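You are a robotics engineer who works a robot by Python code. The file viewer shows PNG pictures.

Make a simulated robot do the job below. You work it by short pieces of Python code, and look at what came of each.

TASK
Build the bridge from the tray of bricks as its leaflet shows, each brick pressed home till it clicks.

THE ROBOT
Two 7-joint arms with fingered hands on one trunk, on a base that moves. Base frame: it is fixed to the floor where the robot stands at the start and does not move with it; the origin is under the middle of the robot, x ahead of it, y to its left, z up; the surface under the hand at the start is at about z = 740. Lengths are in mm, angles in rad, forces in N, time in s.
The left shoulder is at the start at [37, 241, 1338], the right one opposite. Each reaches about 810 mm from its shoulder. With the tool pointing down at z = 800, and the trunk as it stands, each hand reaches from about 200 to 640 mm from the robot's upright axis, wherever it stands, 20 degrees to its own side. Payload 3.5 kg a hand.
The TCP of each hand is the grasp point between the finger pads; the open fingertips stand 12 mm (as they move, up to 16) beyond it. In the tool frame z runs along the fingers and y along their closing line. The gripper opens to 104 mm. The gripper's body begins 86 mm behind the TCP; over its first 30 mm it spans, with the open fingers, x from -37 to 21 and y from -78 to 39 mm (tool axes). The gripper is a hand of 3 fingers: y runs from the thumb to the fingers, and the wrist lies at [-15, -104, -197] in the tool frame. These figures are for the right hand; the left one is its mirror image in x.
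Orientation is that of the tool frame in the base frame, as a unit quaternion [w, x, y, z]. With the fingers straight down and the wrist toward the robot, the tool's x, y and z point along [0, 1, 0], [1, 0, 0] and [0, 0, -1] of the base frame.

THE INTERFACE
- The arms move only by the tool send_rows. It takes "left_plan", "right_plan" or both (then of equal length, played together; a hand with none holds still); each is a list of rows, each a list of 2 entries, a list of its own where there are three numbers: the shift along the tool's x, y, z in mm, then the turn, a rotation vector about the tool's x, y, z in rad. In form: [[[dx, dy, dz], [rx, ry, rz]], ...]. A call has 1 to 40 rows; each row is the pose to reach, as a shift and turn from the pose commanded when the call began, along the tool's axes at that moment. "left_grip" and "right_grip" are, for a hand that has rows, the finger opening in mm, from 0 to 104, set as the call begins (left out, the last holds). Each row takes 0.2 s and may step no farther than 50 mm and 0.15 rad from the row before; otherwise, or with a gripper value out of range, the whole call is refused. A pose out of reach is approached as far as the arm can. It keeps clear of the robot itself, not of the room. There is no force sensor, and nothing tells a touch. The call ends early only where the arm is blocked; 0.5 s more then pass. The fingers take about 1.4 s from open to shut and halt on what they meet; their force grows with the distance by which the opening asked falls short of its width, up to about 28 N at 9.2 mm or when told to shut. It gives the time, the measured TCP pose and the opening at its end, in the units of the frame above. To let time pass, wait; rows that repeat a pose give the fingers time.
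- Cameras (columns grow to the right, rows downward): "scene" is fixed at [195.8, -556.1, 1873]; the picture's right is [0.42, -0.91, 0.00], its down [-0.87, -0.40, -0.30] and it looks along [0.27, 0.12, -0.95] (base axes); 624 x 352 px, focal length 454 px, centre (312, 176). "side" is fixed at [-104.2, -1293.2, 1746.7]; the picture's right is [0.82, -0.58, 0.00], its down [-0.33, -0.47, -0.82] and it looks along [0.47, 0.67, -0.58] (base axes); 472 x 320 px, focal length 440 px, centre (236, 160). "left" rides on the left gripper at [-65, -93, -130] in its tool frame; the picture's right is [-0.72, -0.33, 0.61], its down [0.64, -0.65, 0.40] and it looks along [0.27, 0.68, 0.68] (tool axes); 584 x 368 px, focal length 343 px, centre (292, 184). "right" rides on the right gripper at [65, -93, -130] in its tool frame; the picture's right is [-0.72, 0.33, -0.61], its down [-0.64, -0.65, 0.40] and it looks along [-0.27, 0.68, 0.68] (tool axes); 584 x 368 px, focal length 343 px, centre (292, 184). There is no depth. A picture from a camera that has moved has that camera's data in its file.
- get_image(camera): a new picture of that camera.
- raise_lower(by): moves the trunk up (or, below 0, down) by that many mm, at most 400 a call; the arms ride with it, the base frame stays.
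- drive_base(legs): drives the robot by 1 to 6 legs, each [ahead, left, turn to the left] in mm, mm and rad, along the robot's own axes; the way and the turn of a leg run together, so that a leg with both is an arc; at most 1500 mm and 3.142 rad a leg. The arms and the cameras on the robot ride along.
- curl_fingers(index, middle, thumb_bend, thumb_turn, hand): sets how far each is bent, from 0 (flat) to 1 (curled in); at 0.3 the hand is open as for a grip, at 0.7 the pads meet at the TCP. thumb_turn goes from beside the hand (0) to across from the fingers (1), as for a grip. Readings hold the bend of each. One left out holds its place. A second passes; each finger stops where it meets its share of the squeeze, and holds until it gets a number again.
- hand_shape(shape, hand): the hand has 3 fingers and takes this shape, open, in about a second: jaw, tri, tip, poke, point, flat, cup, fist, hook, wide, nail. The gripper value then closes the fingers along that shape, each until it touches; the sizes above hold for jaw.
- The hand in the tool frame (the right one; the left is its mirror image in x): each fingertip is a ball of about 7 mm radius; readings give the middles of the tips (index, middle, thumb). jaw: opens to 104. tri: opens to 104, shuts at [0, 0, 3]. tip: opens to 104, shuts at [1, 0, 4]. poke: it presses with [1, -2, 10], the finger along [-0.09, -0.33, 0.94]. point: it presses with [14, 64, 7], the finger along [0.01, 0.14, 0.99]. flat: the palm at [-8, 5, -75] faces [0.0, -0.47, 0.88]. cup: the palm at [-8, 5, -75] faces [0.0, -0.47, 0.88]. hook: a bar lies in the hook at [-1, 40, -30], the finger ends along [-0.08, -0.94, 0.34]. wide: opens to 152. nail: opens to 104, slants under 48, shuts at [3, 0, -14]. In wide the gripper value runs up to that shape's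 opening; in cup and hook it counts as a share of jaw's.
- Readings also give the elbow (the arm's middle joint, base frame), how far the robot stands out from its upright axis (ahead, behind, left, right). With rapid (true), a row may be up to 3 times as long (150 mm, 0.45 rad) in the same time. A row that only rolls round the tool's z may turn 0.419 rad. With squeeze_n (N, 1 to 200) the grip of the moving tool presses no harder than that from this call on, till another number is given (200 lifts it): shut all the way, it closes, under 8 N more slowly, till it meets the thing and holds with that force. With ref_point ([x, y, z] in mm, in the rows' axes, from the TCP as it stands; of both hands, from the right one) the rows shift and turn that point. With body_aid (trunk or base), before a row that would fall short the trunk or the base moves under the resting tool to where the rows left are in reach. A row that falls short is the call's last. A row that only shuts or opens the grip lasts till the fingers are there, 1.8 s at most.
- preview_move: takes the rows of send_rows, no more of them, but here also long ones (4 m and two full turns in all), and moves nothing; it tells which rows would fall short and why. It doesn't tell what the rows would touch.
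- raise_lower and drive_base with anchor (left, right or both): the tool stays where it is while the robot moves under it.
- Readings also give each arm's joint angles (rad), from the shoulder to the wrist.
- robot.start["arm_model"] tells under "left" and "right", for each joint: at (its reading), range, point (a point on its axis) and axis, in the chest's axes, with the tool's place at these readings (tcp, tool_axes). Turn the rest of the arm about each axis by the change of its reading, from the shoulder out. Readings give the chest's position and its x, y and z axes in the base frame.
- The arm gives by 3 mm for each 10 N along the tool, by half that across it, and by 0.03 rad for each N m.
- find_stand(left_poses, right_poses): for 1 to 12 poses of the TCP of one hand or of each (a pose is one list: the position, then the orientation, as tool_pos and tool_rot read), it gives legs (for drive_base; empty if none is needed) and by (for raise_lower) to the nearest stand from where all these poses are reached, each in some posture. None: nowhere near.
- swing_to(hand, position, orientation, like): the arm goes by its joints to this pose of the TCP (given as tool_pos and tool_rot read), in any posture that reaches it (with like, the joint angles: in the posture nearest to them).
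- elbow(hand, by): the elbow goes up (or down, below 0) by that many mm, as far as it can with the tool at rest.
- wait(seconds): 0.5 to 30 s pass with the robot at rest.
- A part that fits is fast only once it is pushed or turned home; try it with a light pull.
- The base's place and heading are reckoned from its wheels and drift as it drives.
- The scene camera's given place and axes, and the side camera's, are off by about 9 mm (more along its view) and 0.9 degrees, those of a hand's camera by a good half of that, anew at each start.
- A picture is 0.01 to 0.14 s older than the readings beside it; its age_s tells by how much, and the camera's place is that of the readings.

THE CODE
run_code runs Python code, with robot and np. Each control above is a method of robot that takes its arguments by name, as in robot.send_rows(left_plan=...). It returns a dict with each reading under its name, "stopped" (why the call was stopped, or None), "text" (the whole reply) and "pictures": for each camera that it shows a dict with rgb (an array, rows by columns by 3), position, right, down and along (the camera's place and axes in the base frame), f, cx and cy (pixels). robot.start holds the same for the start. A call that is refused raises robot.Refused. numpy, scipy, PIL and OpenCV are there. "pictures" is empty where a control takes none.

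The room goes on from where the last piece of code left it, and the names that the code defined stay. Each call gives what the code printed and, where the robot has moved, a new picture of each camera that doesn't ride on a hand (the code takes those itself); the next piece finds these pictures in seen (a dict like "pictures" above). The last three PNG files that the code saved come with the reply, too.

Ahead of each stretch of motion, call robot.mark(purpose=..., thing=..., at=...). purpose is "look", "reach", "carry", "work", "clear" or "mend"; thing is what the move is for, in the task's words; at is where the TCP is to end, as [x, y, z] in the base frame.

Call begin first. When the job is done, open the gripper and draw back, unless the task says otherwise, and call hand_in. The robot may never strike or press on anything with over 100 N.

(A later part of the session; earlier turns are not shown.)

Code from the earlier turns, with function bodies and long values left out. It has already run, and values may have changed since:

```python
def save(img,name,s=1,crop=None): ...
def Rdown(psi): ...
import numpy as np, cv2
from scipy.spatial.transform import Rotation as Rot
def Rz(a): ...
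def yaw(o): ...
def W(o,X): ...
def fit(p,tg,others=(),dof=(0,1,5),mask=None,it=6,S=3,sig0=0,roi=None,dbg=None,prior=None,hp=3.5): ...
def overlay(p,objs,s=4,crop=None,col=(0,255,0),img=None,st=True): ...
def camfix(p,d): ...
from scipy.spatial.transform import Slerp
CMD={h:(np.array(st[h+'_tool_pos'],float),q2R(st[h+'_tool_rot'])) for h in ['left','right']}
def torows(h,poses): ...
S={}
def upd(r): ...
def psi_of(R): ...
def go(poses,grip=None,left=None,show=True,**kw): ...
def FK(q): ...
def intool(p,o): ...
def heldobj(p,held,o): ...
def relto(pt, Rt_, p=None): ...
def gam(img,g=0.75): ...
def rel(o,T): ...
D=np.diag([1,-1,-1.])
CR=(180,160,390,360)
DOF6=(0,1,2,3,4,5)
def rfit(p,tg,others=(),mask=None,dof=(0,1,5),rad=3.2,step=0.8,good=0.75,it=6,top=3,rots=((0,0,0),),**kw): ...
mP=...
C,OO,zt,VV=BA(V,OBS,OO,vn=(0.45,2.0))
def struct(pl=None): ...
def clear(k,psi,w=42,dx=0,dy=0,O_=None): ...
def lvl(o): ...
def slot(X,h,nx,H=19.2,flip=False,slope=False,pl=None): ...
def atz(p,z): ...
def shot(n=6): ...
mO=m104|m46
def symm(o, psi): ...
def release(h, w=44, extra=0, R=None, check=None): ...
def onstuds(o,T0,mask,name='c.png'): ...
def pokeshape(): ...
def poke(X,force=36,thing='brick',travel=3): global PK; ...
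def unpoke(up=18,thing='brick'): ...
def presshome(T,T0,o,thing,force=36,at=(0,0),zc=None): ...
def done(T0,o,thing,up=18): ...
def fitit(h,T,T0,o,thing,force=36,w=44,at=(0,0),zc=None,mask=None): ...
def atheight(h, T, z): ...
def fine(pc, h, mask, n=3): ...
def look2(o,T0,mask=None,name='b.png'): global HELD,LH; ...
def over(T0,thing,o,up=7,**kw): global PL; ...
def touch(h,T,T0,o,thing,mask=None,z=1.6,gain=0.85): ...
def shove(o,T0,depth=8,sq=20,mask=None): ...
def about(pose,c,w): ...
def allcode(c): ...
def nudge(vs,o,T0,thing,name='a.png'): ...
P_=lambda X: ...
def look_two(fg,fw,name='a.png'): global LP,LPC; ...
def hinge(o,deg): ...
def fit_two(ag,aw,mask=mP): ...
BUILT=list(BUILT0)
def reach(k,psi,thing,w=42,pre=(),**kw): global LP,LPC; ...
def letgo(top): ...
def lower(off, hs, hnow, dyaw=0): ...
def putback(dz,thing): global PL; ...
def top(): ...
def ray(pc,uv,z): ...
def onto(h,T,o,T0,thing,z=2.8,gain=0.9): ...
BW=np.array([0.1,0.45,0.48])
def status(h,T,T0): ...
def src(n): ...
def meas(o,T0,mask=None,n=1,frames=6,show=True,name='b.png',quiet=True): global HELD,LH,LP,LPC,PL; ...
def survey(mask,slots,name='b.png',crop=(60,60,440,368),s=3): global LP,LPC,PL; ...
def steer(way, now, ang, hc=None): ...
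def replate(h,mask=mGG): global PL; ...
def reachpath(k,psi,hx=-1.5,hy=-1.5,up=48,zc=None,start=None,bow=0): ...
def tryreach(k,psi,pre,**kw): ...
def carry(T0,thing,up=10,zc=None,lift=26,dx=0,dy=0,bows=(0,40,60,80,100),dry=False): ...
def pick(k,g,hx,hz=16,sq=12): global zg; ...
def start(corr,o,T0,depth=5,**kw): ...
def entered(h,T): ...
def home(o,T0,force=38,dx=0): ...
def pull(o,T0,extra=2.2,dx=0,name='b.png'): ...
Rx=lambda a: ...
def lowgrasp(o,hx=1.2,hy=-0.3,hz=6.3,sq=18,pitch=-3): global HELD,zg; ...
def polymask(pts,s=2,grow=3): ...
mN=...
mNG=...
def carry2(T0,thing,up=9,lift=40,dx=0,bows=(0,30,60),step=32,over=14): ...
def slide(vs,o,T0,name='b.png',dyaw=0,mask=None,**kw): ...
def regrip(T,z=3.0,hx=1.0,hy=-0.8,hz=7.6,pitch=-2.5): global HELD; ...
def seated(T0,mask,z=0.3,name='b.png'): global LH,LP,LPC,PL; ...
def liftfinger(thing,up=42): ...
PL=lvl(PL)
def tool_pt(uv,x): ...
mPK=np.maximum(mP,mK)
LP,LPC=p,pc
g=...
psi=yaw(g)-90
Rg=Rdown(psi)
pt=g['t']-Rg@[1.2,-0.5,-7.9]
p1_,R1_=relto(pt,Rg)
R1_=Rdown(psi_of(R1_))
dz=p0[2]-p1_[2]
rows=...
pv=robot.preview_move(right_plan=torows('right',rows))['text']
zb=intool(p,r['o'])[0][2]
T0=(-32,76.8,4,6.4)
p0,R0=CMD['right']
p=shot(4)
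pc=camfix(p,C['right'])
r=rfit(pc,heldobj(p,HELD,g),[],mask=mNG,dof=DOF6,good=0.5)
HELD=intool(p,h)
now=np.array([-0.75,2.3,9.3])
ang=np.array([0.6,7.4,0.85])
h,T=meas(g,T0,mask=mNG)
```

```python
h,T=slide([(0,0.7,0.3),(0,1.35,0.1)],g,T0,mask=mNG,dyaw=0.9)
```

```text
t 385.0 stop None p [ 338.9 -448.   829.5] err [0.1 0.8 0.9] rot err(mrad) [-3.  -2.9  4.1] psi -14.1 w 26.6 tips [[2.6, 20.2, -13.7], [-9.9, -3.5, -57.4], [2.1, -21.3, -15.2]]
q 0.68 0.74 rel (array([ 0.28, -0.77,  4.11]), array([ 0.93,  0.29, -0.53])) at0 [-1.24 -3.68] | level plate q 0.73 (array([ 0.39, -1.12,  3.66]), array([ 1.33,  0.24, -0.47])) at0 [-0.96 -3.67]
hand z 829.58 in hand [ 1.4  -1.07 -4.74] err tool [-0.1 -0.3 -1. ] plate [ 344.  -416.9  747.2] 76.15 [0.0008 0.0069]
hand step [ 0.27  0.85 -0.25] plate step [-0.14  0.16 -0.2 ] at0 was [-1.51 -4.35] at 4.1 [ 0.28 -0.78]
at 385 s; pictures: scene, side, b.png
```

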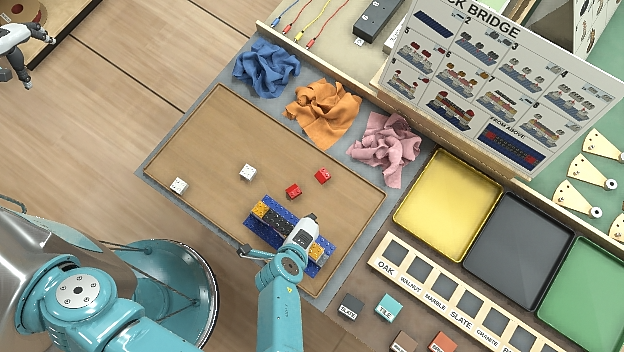

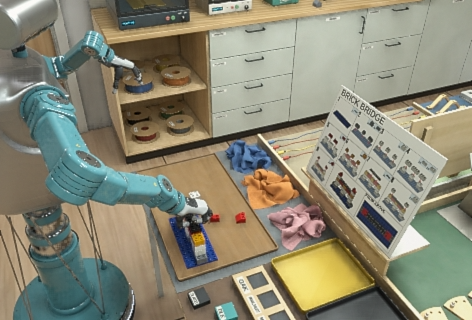

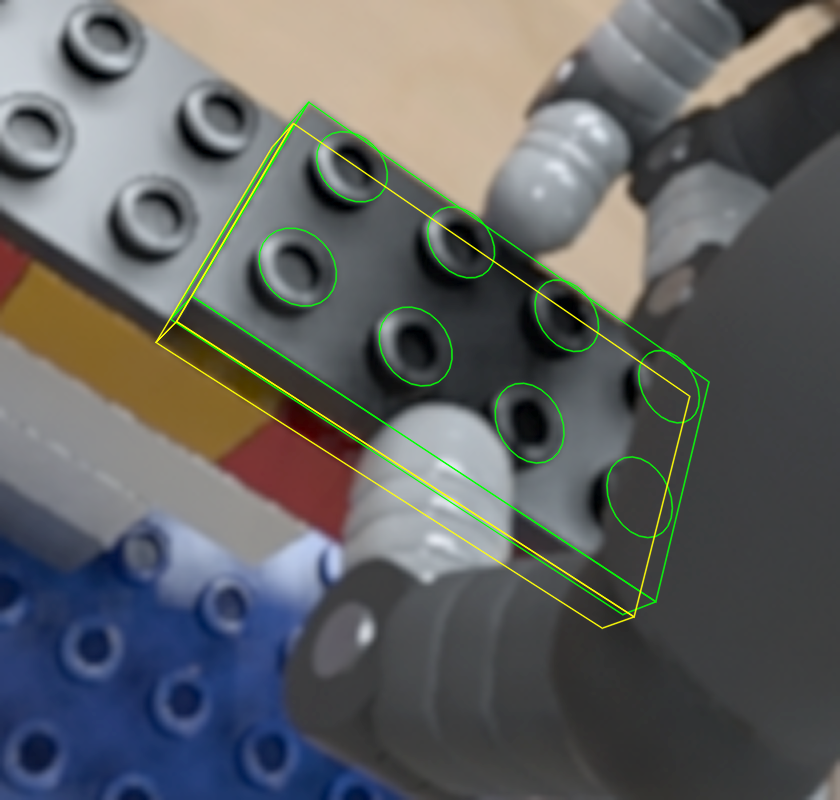

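```python
h,T=slide([(-0.1,0.7,0),(-0.1,0.9,-0.6),(-0.1,0.95,-2.4),(-0.1,1.0,-4.2)],g,T0,mask=mNG,dyaw=0.55,squeeze_n=8)
```

```text
t 386.1 stop None p [ 338.1 -447.   827.5] err [0.3 1.7 3.1] rot err(mrad) [-6.2 -6.   4.3] psi -13.54 w 27.6 tips [[1.7, 20.9, -14.8], [-9.3, -3.5, -59.2], [1.9, -21.7, -14.2]]
q 0.68 0.74 rel (array([-0.09,  0.45,  3.  ]), array([ 1.18,  0.27, -0.67])) at0 [-1.21 -1.72] | level plate q 0.73 (array([-0.04, -0.  ,  2.39]), array([ 1.53,  0.11, -0.53])) at0 [-0.91 -1.71]
hand z 827.18 in hand [ 1.08 -0.65 -5.38] err tool [ 1.2 -1.8 -2.7] plate [ 343.5 -415.6  746.6] 76.03 [0.0029 0.0061]
hand step [ 1.    2.51 -2.4 ] plate step [ 1.13  0.74 -0.66] at0 was [-1.24 -3.68] at 4.1 [0.32 1.25]
at 386 s; pictures: scene, side, b.png
```

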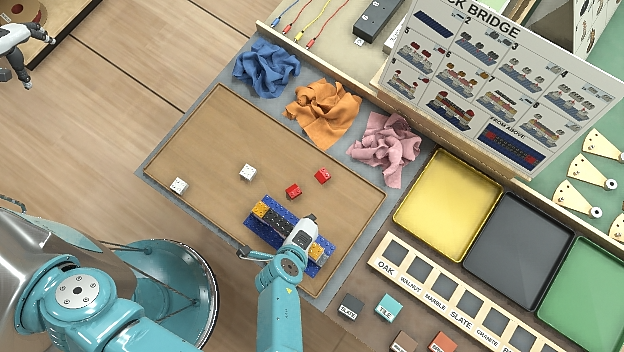

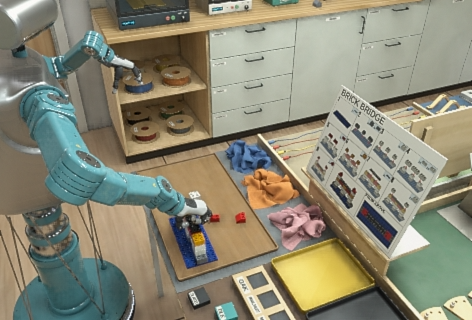

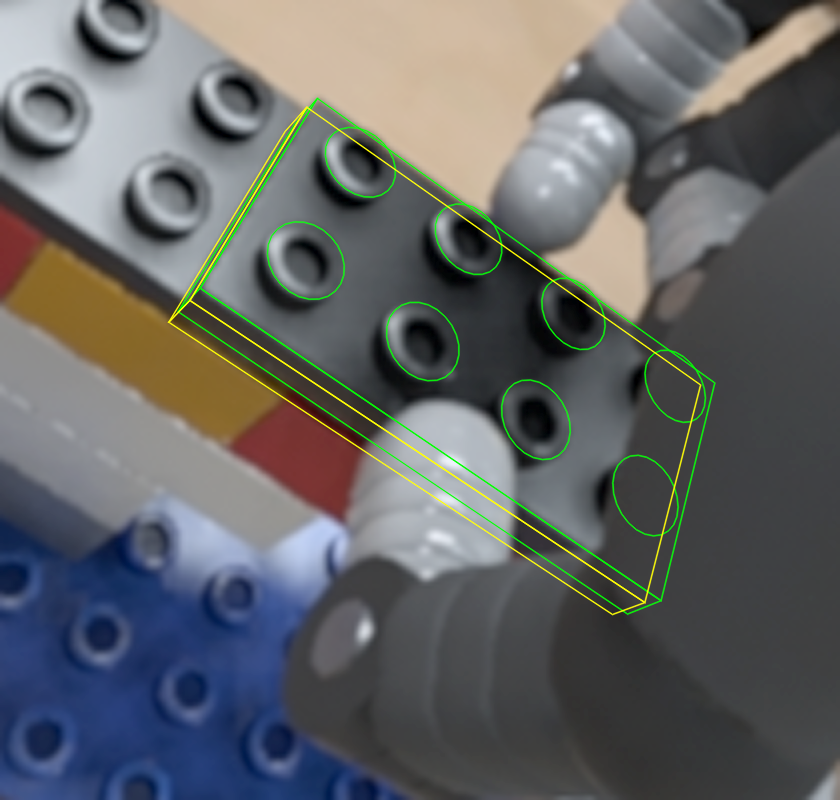

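```python
p0,R0=CMD['right']; Rj=Rdown(yaw(PL)-90)
robot.mark(purpose='work',thing='black 2x4 plate',at=(W(T,[0,0,42])).tolist())
go([(p0+[0,0,3],R0)])
c=W(lvl(T),[0,0,3+6.4+4.2+27])-Rj@[1.3,4,0]+[1,-1,0]; sl=Slerp([0,1],Rot.from_matrix([R0,Rj])); a=CMD['right'][0]
go([(a+[0,0,0.5],R0),(a+[0,0,3],R0),(a+[0,0,14],sl(0.2).as_matrix()),(atz((a+c)/2,a[2]+30),sl(0.6).as_matrix()),(c,Rj)],grip=42)
pokeshape(); PL=lvl(PL)
h,T=seated(T0,mPK,z=3)
```

```text
t 386.8 stop None p [ 337.9 -447.   828. ] err [0.1 1.7 0.6] rot err(mrad) [-1.8 -4.9  1.6] psi -13.69 w 26.9 tips [[2.0, 19.1, -14.4], [-9.3, -3.5, -59.2], [2.3, -22.4, -15.0]]
 t 389.1 stop None p [ 331.9 -448.   871. ] err [-1.1  0.3  0.7] rot err(mrad) [-1.6 -1.2  2.8] psi -13.81 w 42.0 tips [[1.3, 28.2, -14.2], [-9.2, -4.1, -47.5], [0.5, -28.8, -15.0]]
poke tip [2.5, 6.4, 4.4]
plate hough 0.47 (np.float64(1.0), np.float64(-0.3), -0.5, 40) q 0.72 [ 344.3 -416.   748.2] 75.76 [0.    0.002 1.   ]
q 0.75 (array([-0.31,  0.03,  2.75]), array([ 1.11,  0.42, -0.43])) at0 [-1.41 -1.66] in tool [ 1.1  4.4 37.7] err tool [ 0.6 -1.4 -1.6]
at 391 s; pictures: scene, side, b.png, a.png
```

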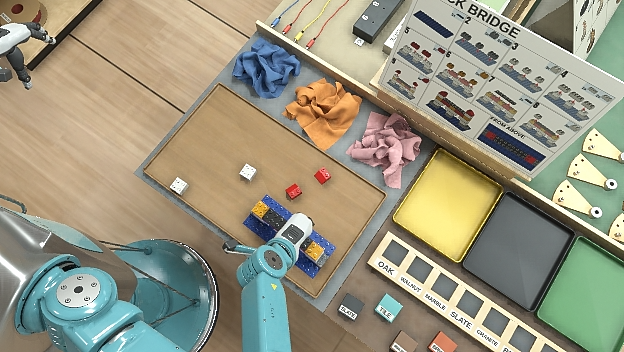

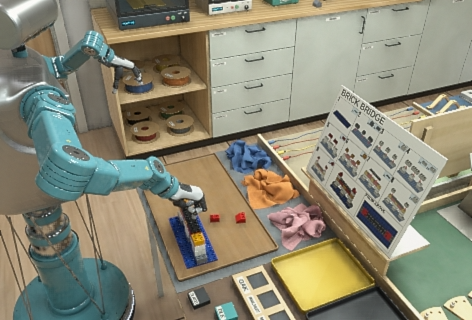

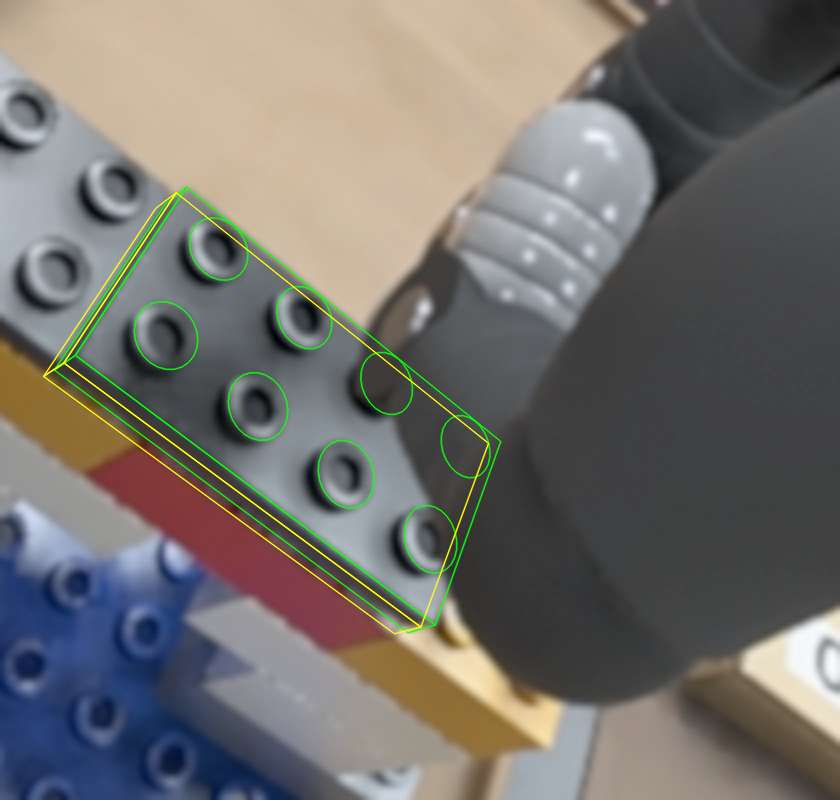

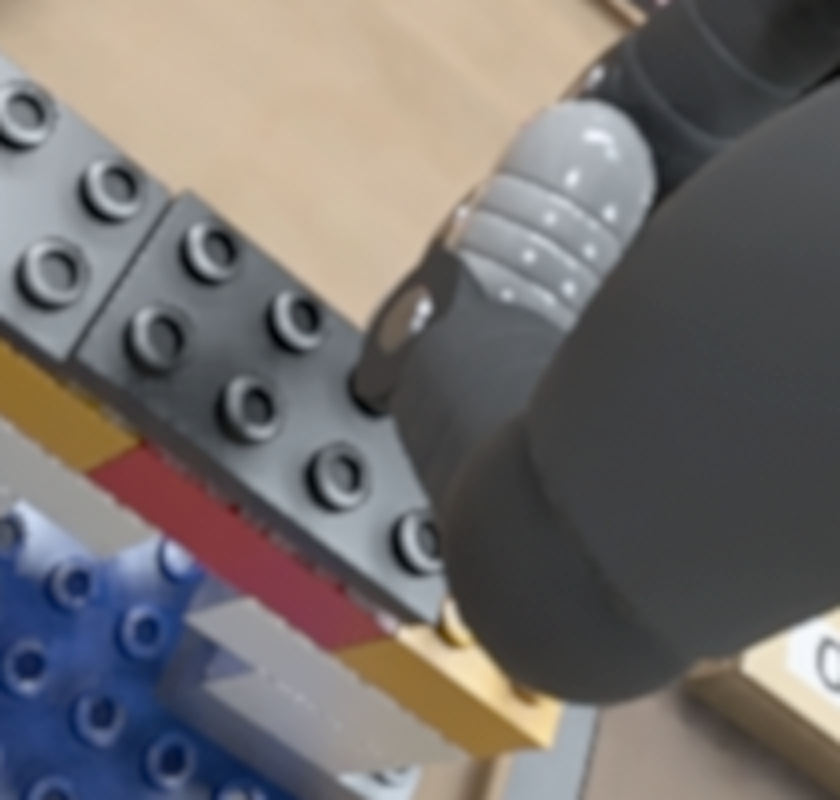

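```python
poke(W(T,[-1.2,0,6.4+2.9+7]),force=47,thing='black 2x4 plate',travel=2.9)
h,T=seated(T0,mP,z=0.3); print('finger off centre',(np.array(S['right_fingertips'][0])-intool(LP,h)[0])[:2].round(1))
```

```text
t 392.6 stop None p [ 341.7 -452.3  843.9] err [ 2.5  1.  14.8] rot err(mrad) [ -3.3 -15.3   8.5] psi -13.49 w 0.0 tips [[3.9, -8.0, 0.4], [-9.3, -3.0, -46.9], [6.1, -3.8, -40.7]]
press force about 49 N
plate hough 0.49 (np.float64(-0.3), np.float64(-0.7), 0.0, 37) q 0.73 [ 344.  -416.7  747.1] 75.82 [0.001 0.006 1.   ]
q 0.67 (array([-0.66, -0.96, -1.83]), array([-0.02,  0.3 , -0.55])) at0 [0.16 0.27] in tool [ 3.6 -4.7 15.2] err tool [  0.3   1.8 -14.6]
finger off centre [ 0.3 -3.3]
at 393 s; pictures: scene, side, b.png, a.png
```

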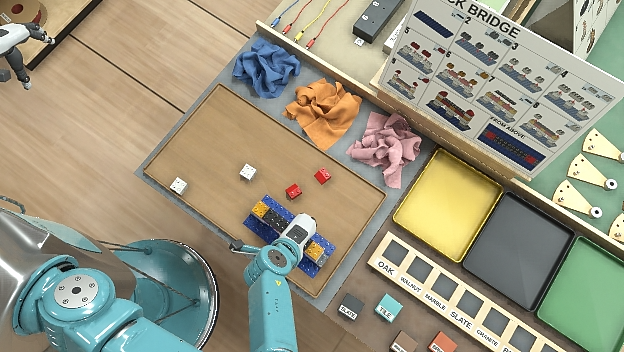

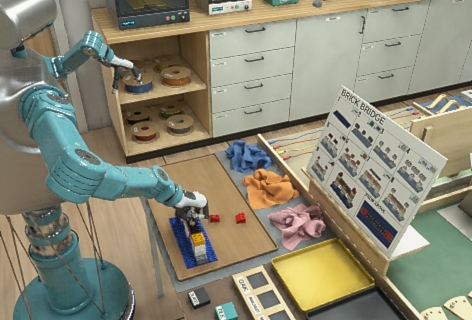

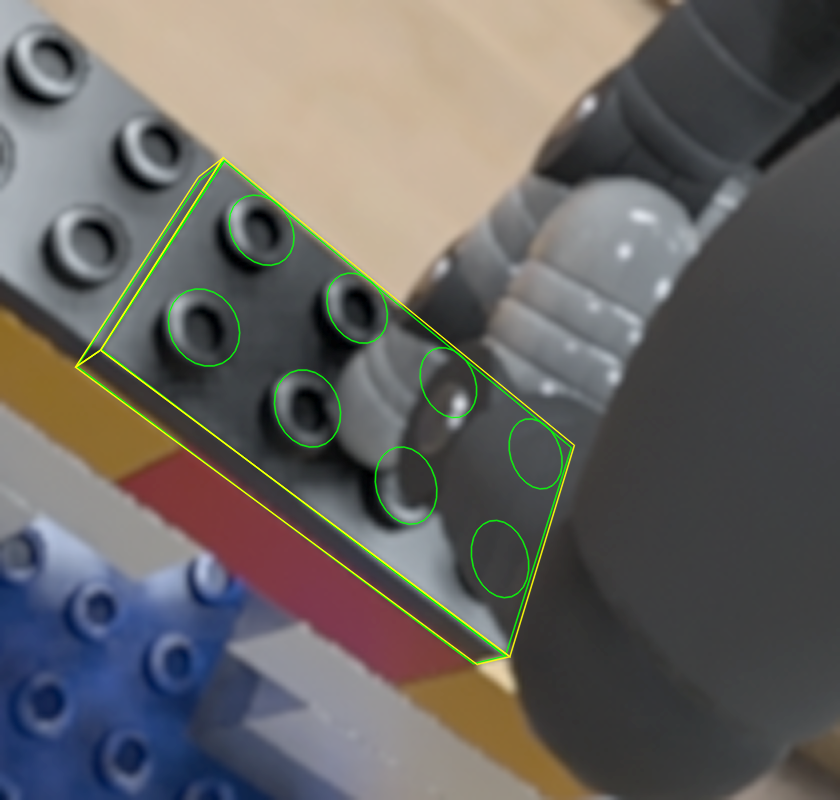

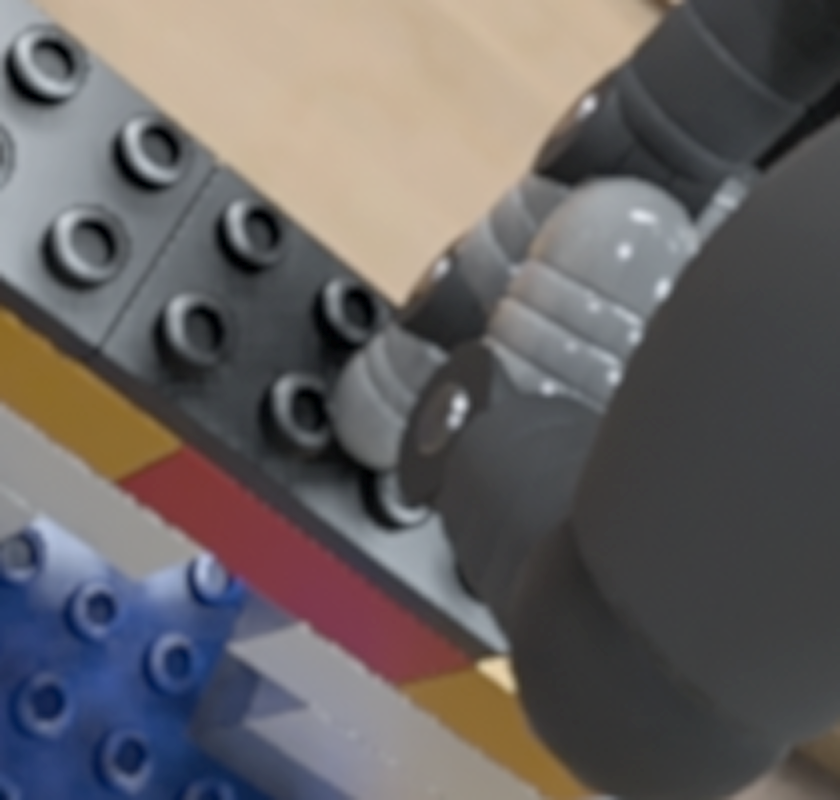

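```python
p0,R0=CMD['right']; e=S['p'][2]-p0[2]; k=(e+3.8)/18.2
robot.mark(purpose='clear',thing='black 2x4 plate',at=(p0+R0@[1.5,-11,-44]).tolist())
go([(p0+R0@np.array(v,float),R0) for v in [(0,-1,-5*k),(0.4,-3.3,-9.5*k),(0.8,-6.3,-14*k),(1.3,-9.5,-18.5*k),(1.5,-11,-18.5*k-6),(1.5,-11,-44)]])
r=robot.hand_shape(shape='jaw',hand='right'); upd(r)
h,T=seated(T0,mO,z=0)
save(gam(overlay(LPC,[],3,(40,60,440,368))),'a.png')
```

```text
t 394.3 stop None p [ 328.7 -448.   874.4] err [-0.2  1.2  1.3] rot err(mrad) [ 1.2 -1.6  2.8] psi -13.81 w 0.0 tips [[0.6, 6.9, 4.7], [-9.3, -3.0, -46.9], [5.6, -2.5, -41.3]]
plate hough 0.48 (np.float64(2.6), np.float64(-1.0), 0.5, 39) q 0.74 [ 346.6 -417.6  748.1] 76.39 [0.003 0.005 1.   ]
q 0.79 (array([-0.33, -0.21, -0.66]), array([ 0.53,  0.47, -0.4 ])) at0 [-0.07  0.2 ] in tool [ 0.2 11.  44.4] err tool [ 2.  -0.8 -1.8]
at 396 s; pictures: scene, side, b.png, a.png
```

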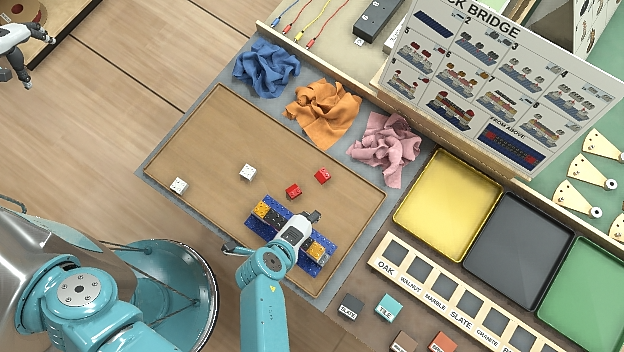

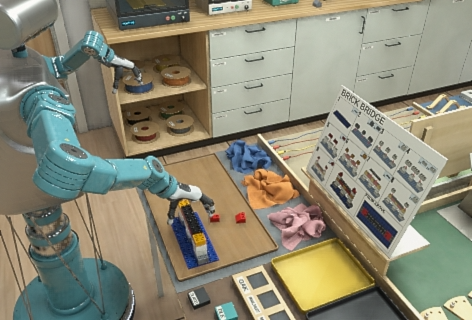

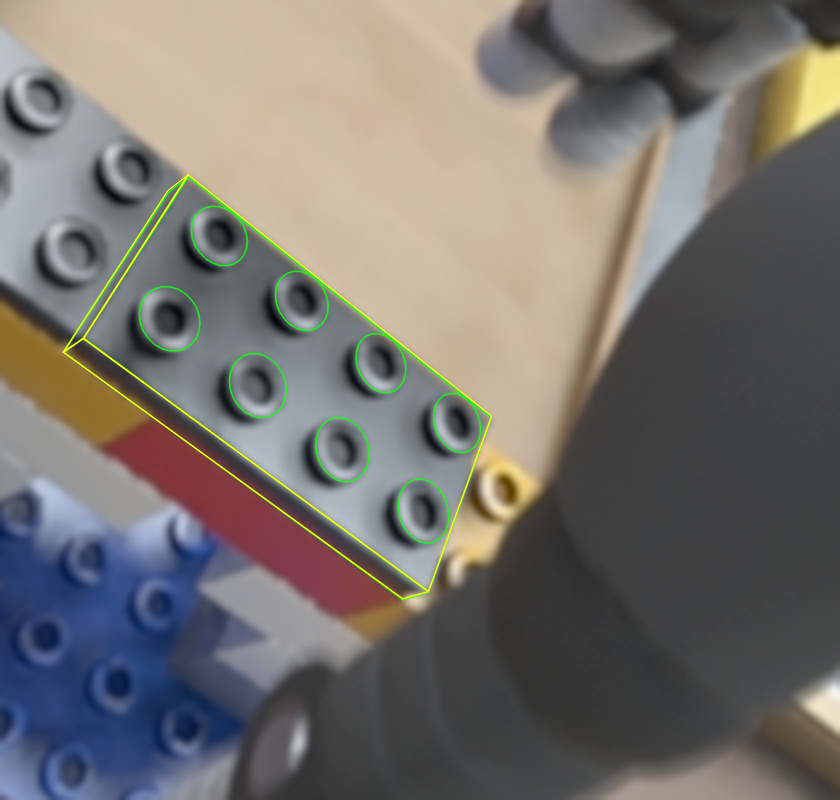

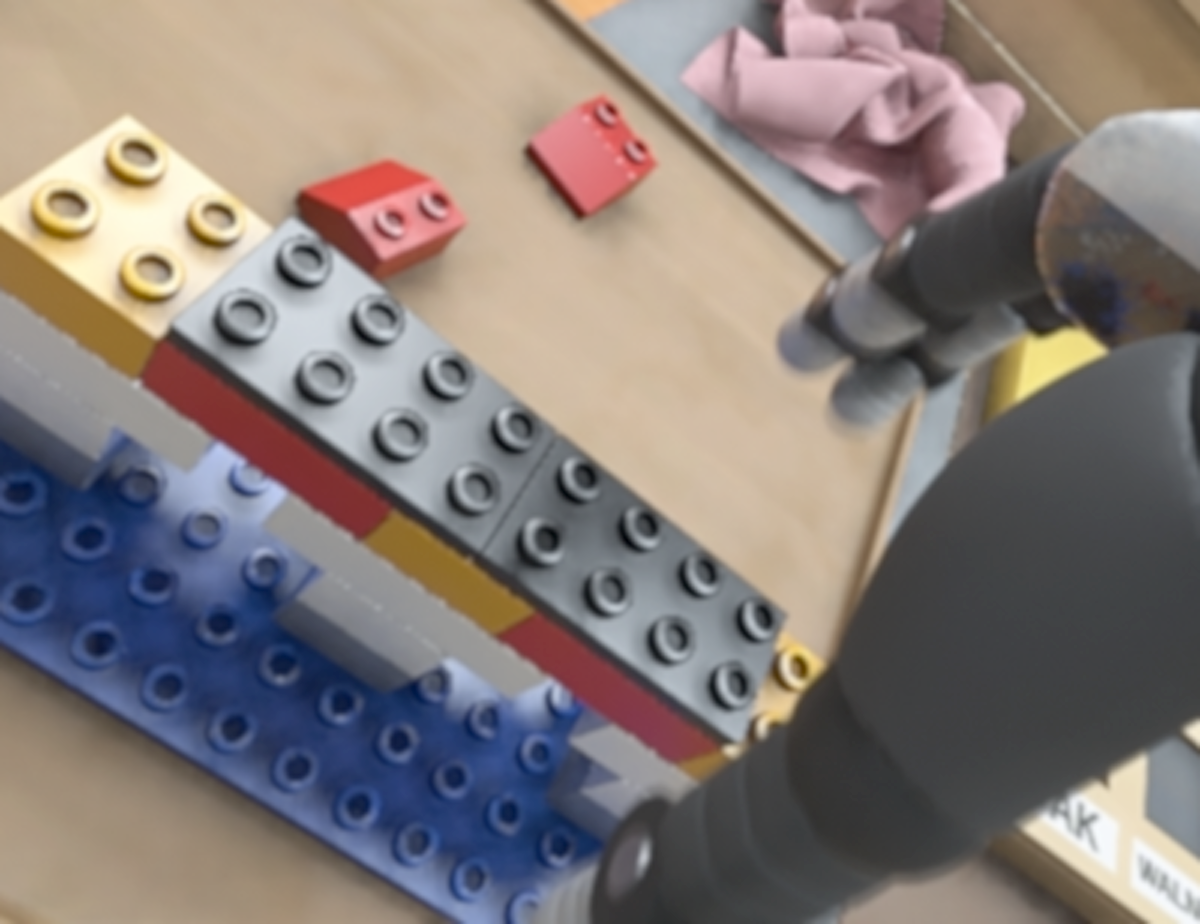

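```python
BUILT.append(T0); PL=lvl(PL); PL['t'][2]=zt
OO['w2b']=symm(OO['w2b'],-8.6); print(clear('w2b',-8.6,42),top())
g=reach('w2b',-8.6,'white 2x2 brick',w=42,hx=0,hy=-1,zc=874)
print(g['t']-OO['w2b']['t']); OO['w2b']=g
save(gam(overlay(LPC,[g],2)),'c.png')
```

```text
{} 841.4908600875863
 t 399.6 stop None p [ 447.6 -249.8  795.9] err [-0.9  0.7  0.2] rot err(mrad) [1.5 1.3 0. ] psi -8.6 w 42.2 tips [[6.2, 29.0, 3.8], [-10.2, 27.9, 3.3], [-0.4, -29.2, 3.0]]
w2b hough 0.57 (np.float64(4.6), np.float64(-2.6), -0.5, 3) q 0.9 [ 451.8 -252.7  748.1] 81.7
w2b hough 0.57 (np.float64(4.6), np.float64(-2.6), -0.5, 3) q 0.9 [ 451.7 -252.6  748.2] 81.6
[ 4.22482306 -2.25481829  0.53996803]
at 400 s; pictures: scene, side, c.png
```

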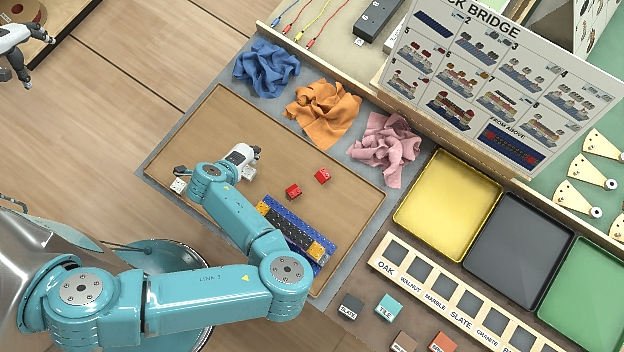

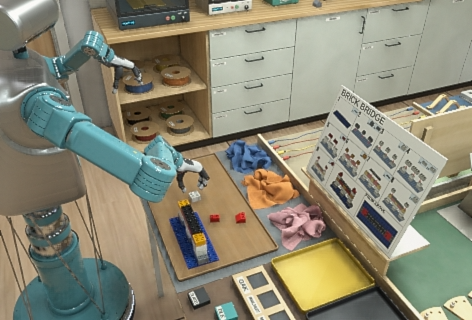

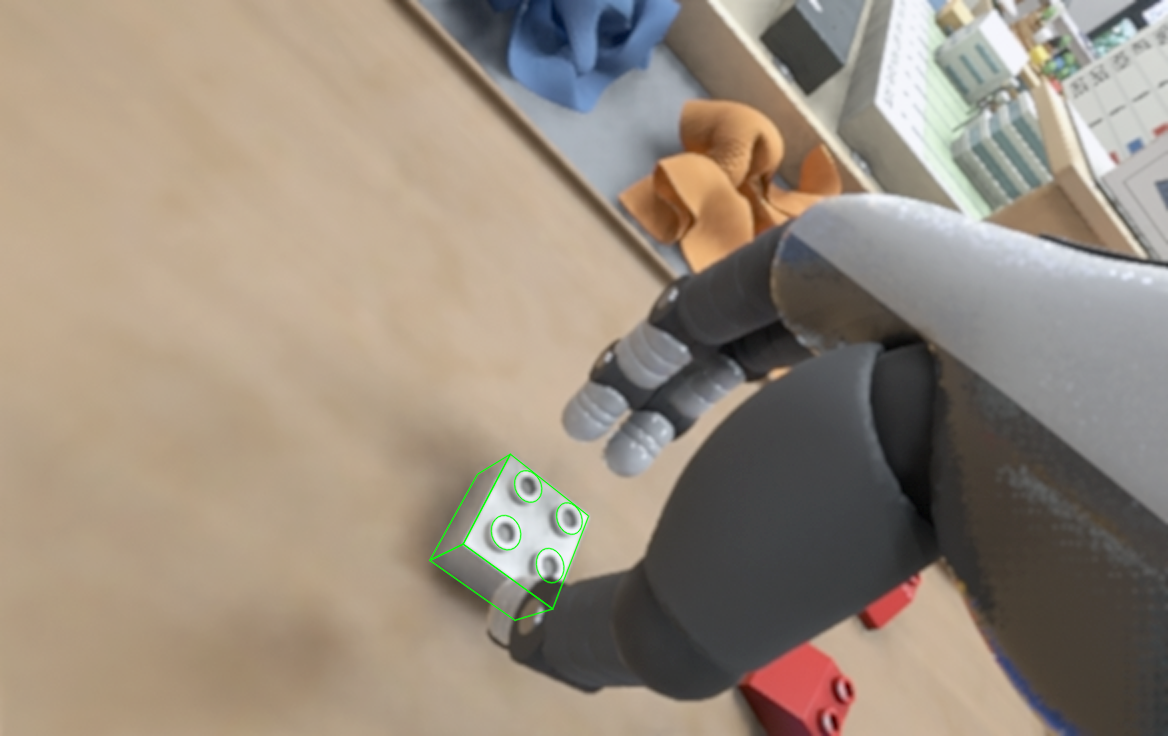

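```python
pick('w2b',g,0.3)
T0=(80,76.8,2); BIAS=BW
carry(T0,'white 2x2 brick',up=8,dx=3,lift=48)
h,T=meas(g,T0); status(h,T,T0)
```

```text
t 400.6 stop None p [ 451.7 -252.9  762.5] err [-1.5  2.  -1.2] rot err(mrad) [ 1.3 -1.5  4.5] psi -8.03 w 42.3 tips [[6.2, 29.0, 3.8], [-10.2, 27.9, 3.3], [-0.4, -29.2, 3.0]]
 t 401.9 stop None p [ 451.6 -253.   762.7] err [-1.6  1.9 -1. ] rot err(mrad) [ 1.3 -1.5  3. ] psi -8.11 w 27.6 tips [[5.8, 18.8, 3.7], [-10.6, 18.4, 3.4], [-0.1, -23.1, 3.1]]
held hough 0.42 (np.float64(1.3), np.float64(0.0), -2.0, 3) q 0.89 [ 0.36 -2.01 16.4 ] [-0.  -0.7  1.6] sd 2.1
hand over tray 15.392281690290929
bow 0 zc 867.2890976491868 rows 6
 t 403.6 stop None p [ 367.4 -338.1  855.5] err [-0.6 -0.4  0.2] rot err(mrad) [-5.6  0.6  7.1] psi -11.61 w 26.7 tips [[5.7, 20.1, 3.4], [-10.6, 18.4, 3.4], [-0.1, -23.1, 3.1]]
q 0.9 0.61 rel (array([4.3 , 1.87, 8.77]), array([-1.13,  1.24,  0.41])) at0 [-0.03 -4.81] | level plate q 0.58 (array([4.18, 0.9 , 8.33]), array([-0.29,  1.27,  0.21])) at0 [ 0.08 -5.24]
hand z 855.11 in hand [ 0.04 -2.24 16.41] err tool [ 0.7 -0.6  0.2] plate [ 345.  -418.3  746.8] 75.67 [-0.0005  0.0145]
kin 8.83 at0 [-0.03 -4.81 -0.  ] at4.1 [ 2.   -1.69  4.1 ] plate tilt [-0.0005  0.0145]
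at 404 s; pictures: scene, side, a.png, b.png
```

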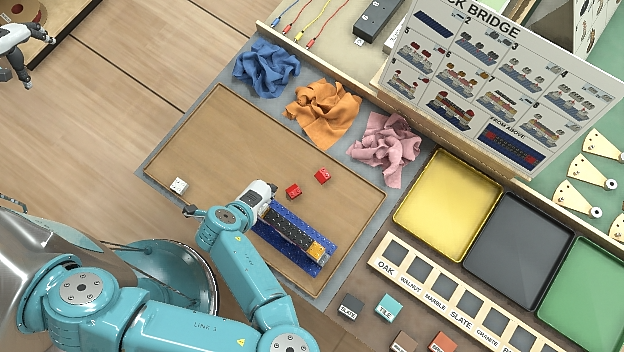

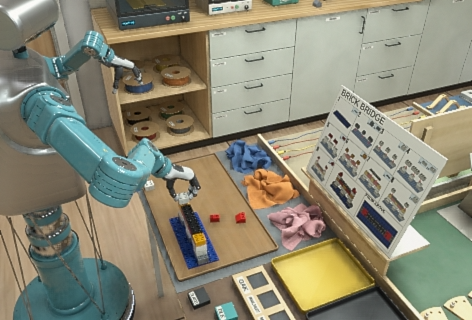

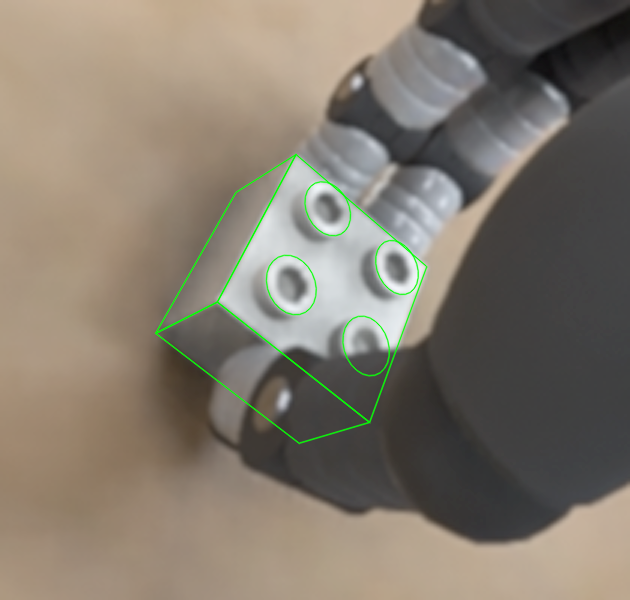

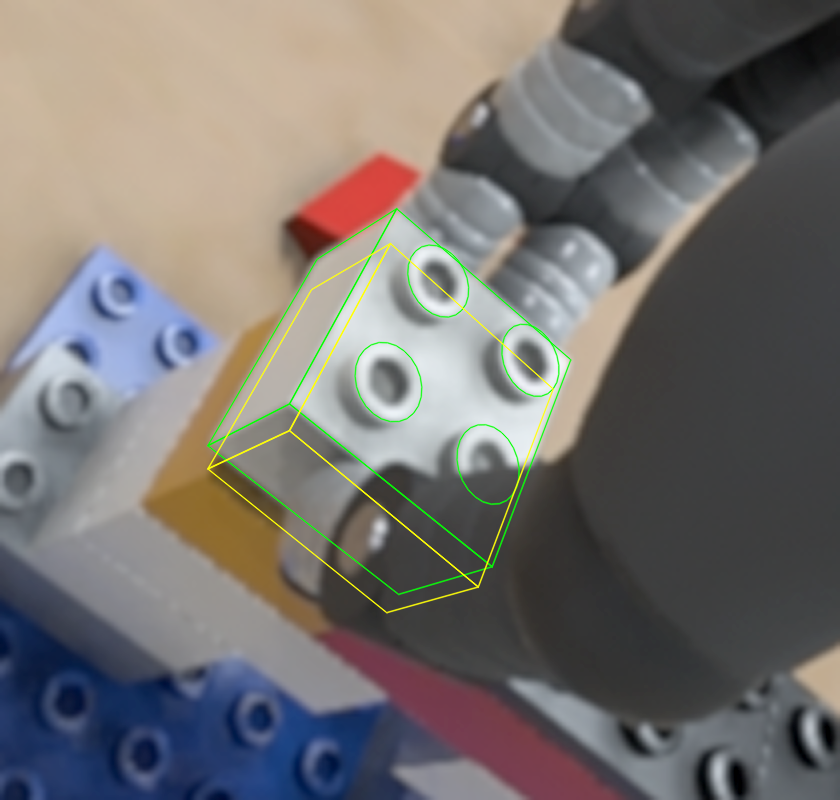

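```python
import inspect
print(T0,BIAS,BUILT)
h,T=meas(g,T0); status(h,T,T0)
print(rel(h,T))
```

```text
(80, 76.8, 2) [0.1  0.45 0.48] [(88, 0, 3), (-88, 0, 3), (0, 0, 2), (0, 19.2, 2), (-80, 19.2, 2), (80, 19.2, 2), (0, 38.4, 4), (-72, 38.4, 3), (72, 38.4, 3), (40, 57.6, 3), (-40, 57.6, 3), (80, 57.6, 2), (0, 57.6, 2), (-80, 57.6, 2), (32, 76.8, 4, 6.4), (-32, 76.8, 4, 6.4)]
q 0.9 0.61 rel (array([4.32, 1.7 , 8.63]), array([-1.06,  1.34,  0.3 ])) at0 [ 0.04 -4.84] | level plate q 0.59 (array([4.16, 0.9 , 8.41]), array([-0.31,  1.29,  0.15])) at0 [ 0.01 -5.29]
hand z 855.11 in hand [ 1.000e-02 -2.200e+00  1.646e+01] err tool [ 0.7 -0.6  0.2] plate [ 345.2 -418.3  746.7] 75.78 [0.001 0.013]
kin 8.83 at0 [ 0.04 -4.84 -0.  ] at4.1 [ 2.07 -1.73  4.1 ] plate tilt [0.001 0.013]
(array([4.32, 1.7 , 8.63]), array([-1.06,  1.34,  0.3 ]))
at 404 s; pictures: b.png
```

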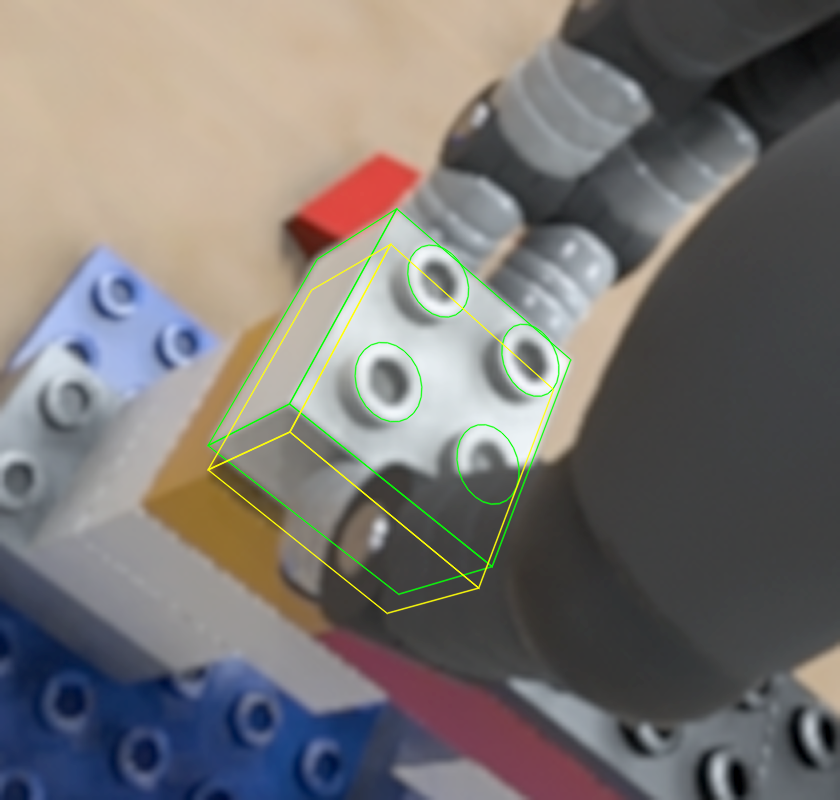

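```python
img=overlay(LPC,[struct()],3,CR); save(gam(img),'a.png')
print(CR)
```

```text
Traceback (most recent call last):
  File "code215", line 2, in <module>
    img=overlay(LPC,[struct()],3,CR); save(gam(img),'a.png')
TypeError: list indices must be integers or slices, not str
at 404 s; pictures: none, as the robot has not moved
```

```python
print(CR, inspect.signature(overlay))
img=overlay(LPC,struct(),3,(150,60,450,368)); save(gam(img),'a.png')
```

```text
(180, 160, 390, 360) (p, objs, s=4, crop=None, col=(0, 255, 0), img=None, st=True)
at 404 s; pictures: a.png
```

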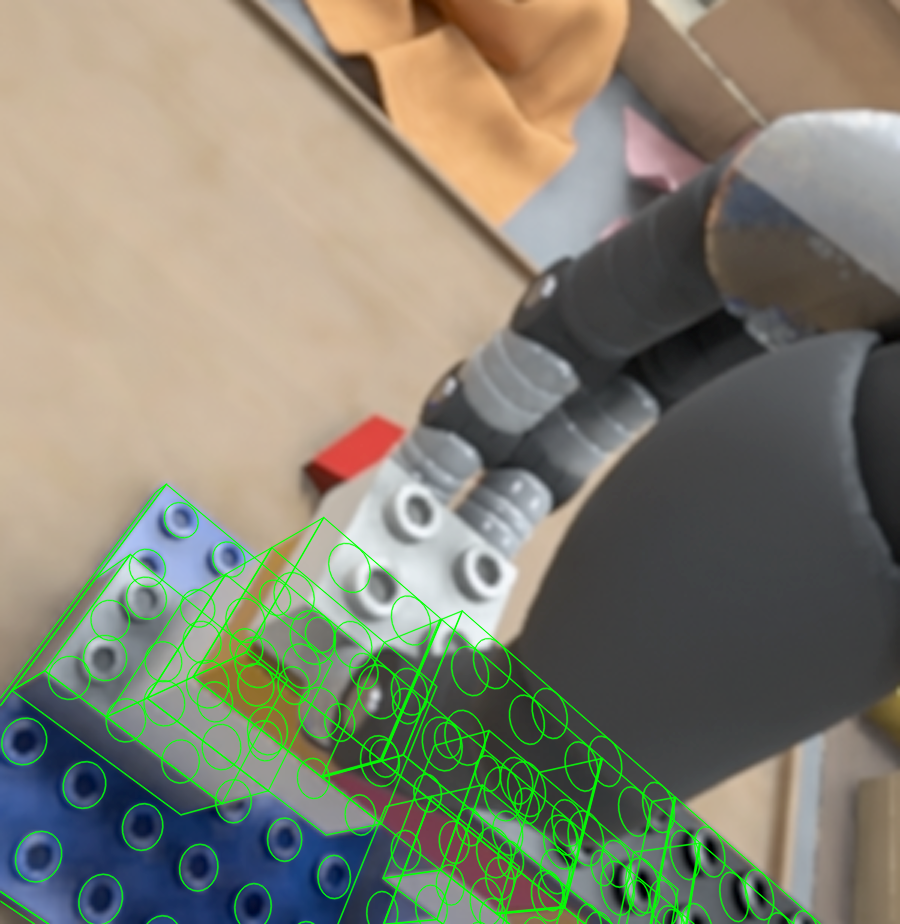

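```python
now=np.array([4.3,1.7,9.0]); ang=np.array([-0.5,1.0,0.25])
robot.mark(purpose='work',thing='white 2x2 brick',at=(S['p']-Rz(yaw(PL))@now).tolist())
go(steer([(2.0,0.6,7.4,0,0),(0.9,0.1,5.6,0,0),(0.4,0,4.3,0,0),(0.2,0,3.3,0,0)],now,ang))
h,T=meas(g,T0); status(h,T,T0)
```

```text
t 404.6 stop None p [ 369.4 -340.5  851. ] err [0.7 1.9 1.4] rot err(mrad) [-6.3 -4.1  3. ] psi -12.09 w 26.7 tips [[5.7, 20.1, 3.4], [-10.6, 18.4, 3.4], [-0.1, -23.1, 3.1]]
q 0.9 0.59 rel (array([1.24, 0.45, 4.17]), array([-0.78,  0.62, -0.16])) at0 [-0.75 -2.65] | level plate q 0.59 (array([ 1.11, -0.32,  3.95]), array([-0.04,  0.6 , -0.41])) at0 [-0.76 -3.17]
hand z 851.43 in hand [ 0.02 -2.5  16.03] err tool [ 2.  -1.9 -1.8] plate [ 344.2 -417.8  748. ] 75.75 [0.0003 0.013 ]
kin 5.15 at0 [-0.75 -2.65 -0.  ] at4.1 [1.2 0.4 4.1] plate tilt [0.0003 0.013 ]
at 405 s; pictures: scene, side, b.png
```

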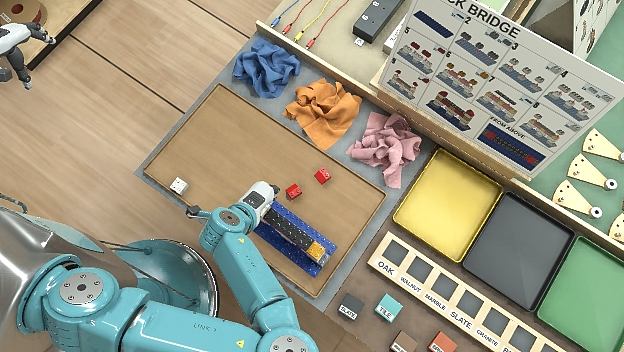

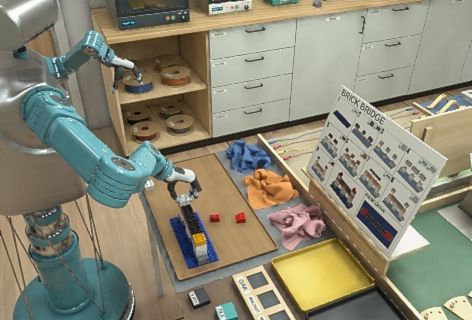

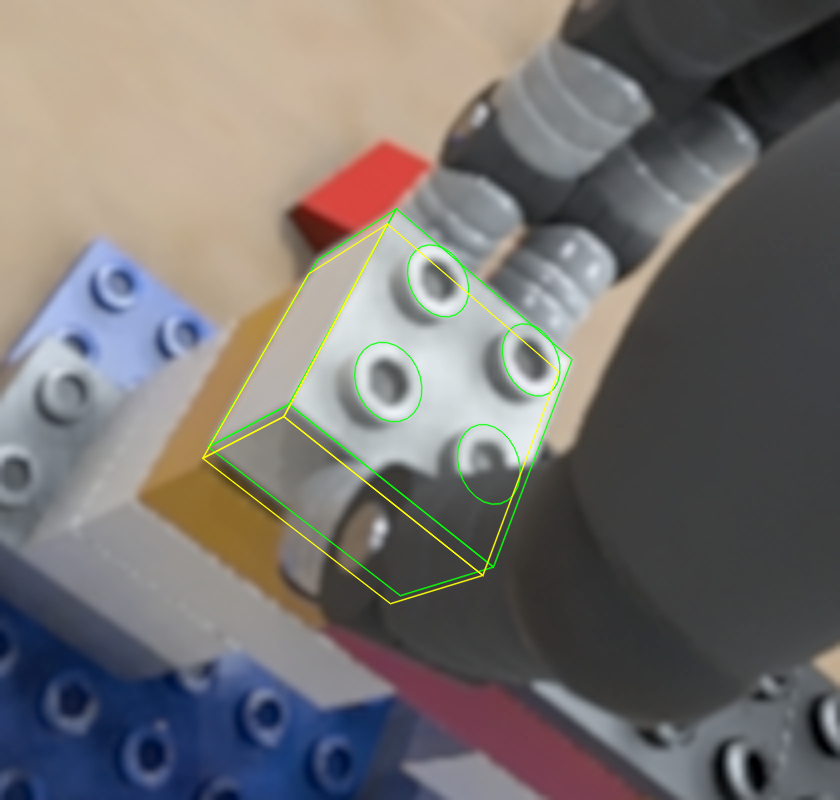

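```python
h,T=slide([(-0.3,-0.1,0.6),(-0.5,-0.1,0.6),(-0.3,-0.1,-0.3)],g,T0); status(h,T,T0)
```

```text
t 405.3 stop None p [ 367.9 -341.7  850.4] err [-0.9  1.   1.1] rot err(mrad) [-6.3 -4.1  3. ] psi -12.09 w 26.8 tips [[5.7, 20.1, 3.4], [-10.6, 18.4, 3.4], [0.2, -22.9, 3.4]]
q 0.89 0.57 rel (array([-0.04,  1.12,  3.95]), array([-0.87, -0.13,  0.8 ])) at0 [-1.9  -1.84] | level plate q 0.51 (array([-0.02, -0.09,  3.05]), array([0.07, 0.1 , 0.54])) at0 [-1.46 -2.3 ]
hand z 850.97 in hand [ 0.09 -2.57 15.97] err tool [ 0.4 -0.9 -1.7] plate [ 345.  -419.   748.2] 75.48 [-0.0042  0.0163]
hand step [-1.9  -1.14 -0.46] plate step [-0.96 -1.07  0.17] at0 was [-0.75 -2.65] at 4.1 [0.03 1.23]
kin 4.69 at0 [-1.9  -1.84 -0.  ] at4.1 [0.03 1.23 4.1 ] plate tilt [-0.0042  0.0163]
at 405 s; pictures: scene, side, b.png
```

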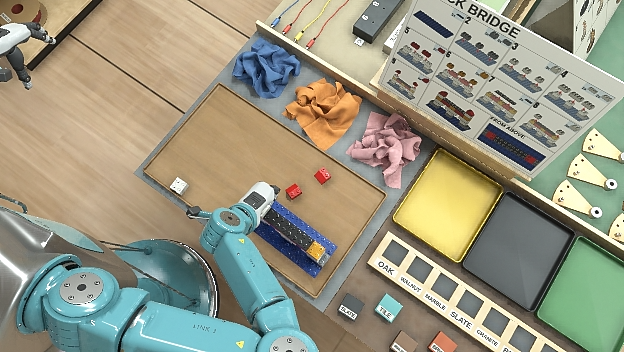

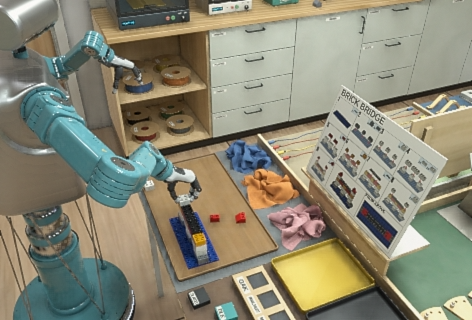

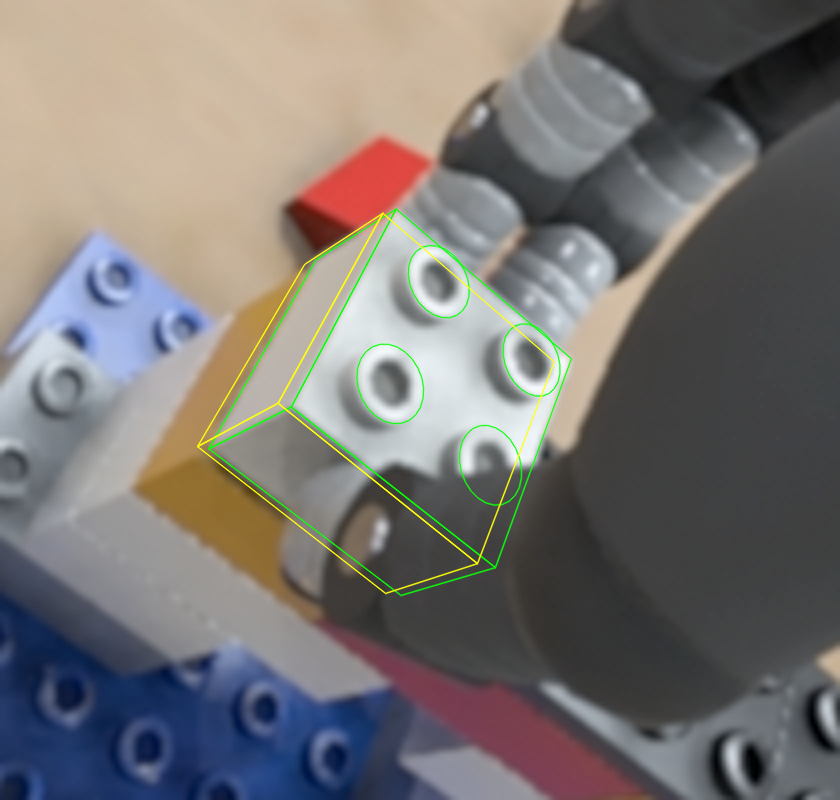

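```python
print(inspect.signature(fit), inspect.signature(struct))
box=(205,225,285,345)
raw=gam(overlay(LPC,[],8,box)); 
ov=gam(overlay(LPC,[slot(80,57.6,2),slot(72,38.4,3),slot(32,76.8,4,6.4)],8,box,st=False))
ov=overlay(LPC,[h],8,box,col=(255,0,0),img=ov,st=False)
print(type(raw))
save(np.hstack([np.asarray(raw),np.asarray(ov)]),'a.png')
```

```text
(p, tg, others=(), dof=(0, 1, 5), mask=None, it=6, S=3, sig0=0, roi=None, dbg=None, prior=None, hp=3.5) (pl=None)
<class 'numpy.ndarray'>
at 405 s; pictures: a.png
```

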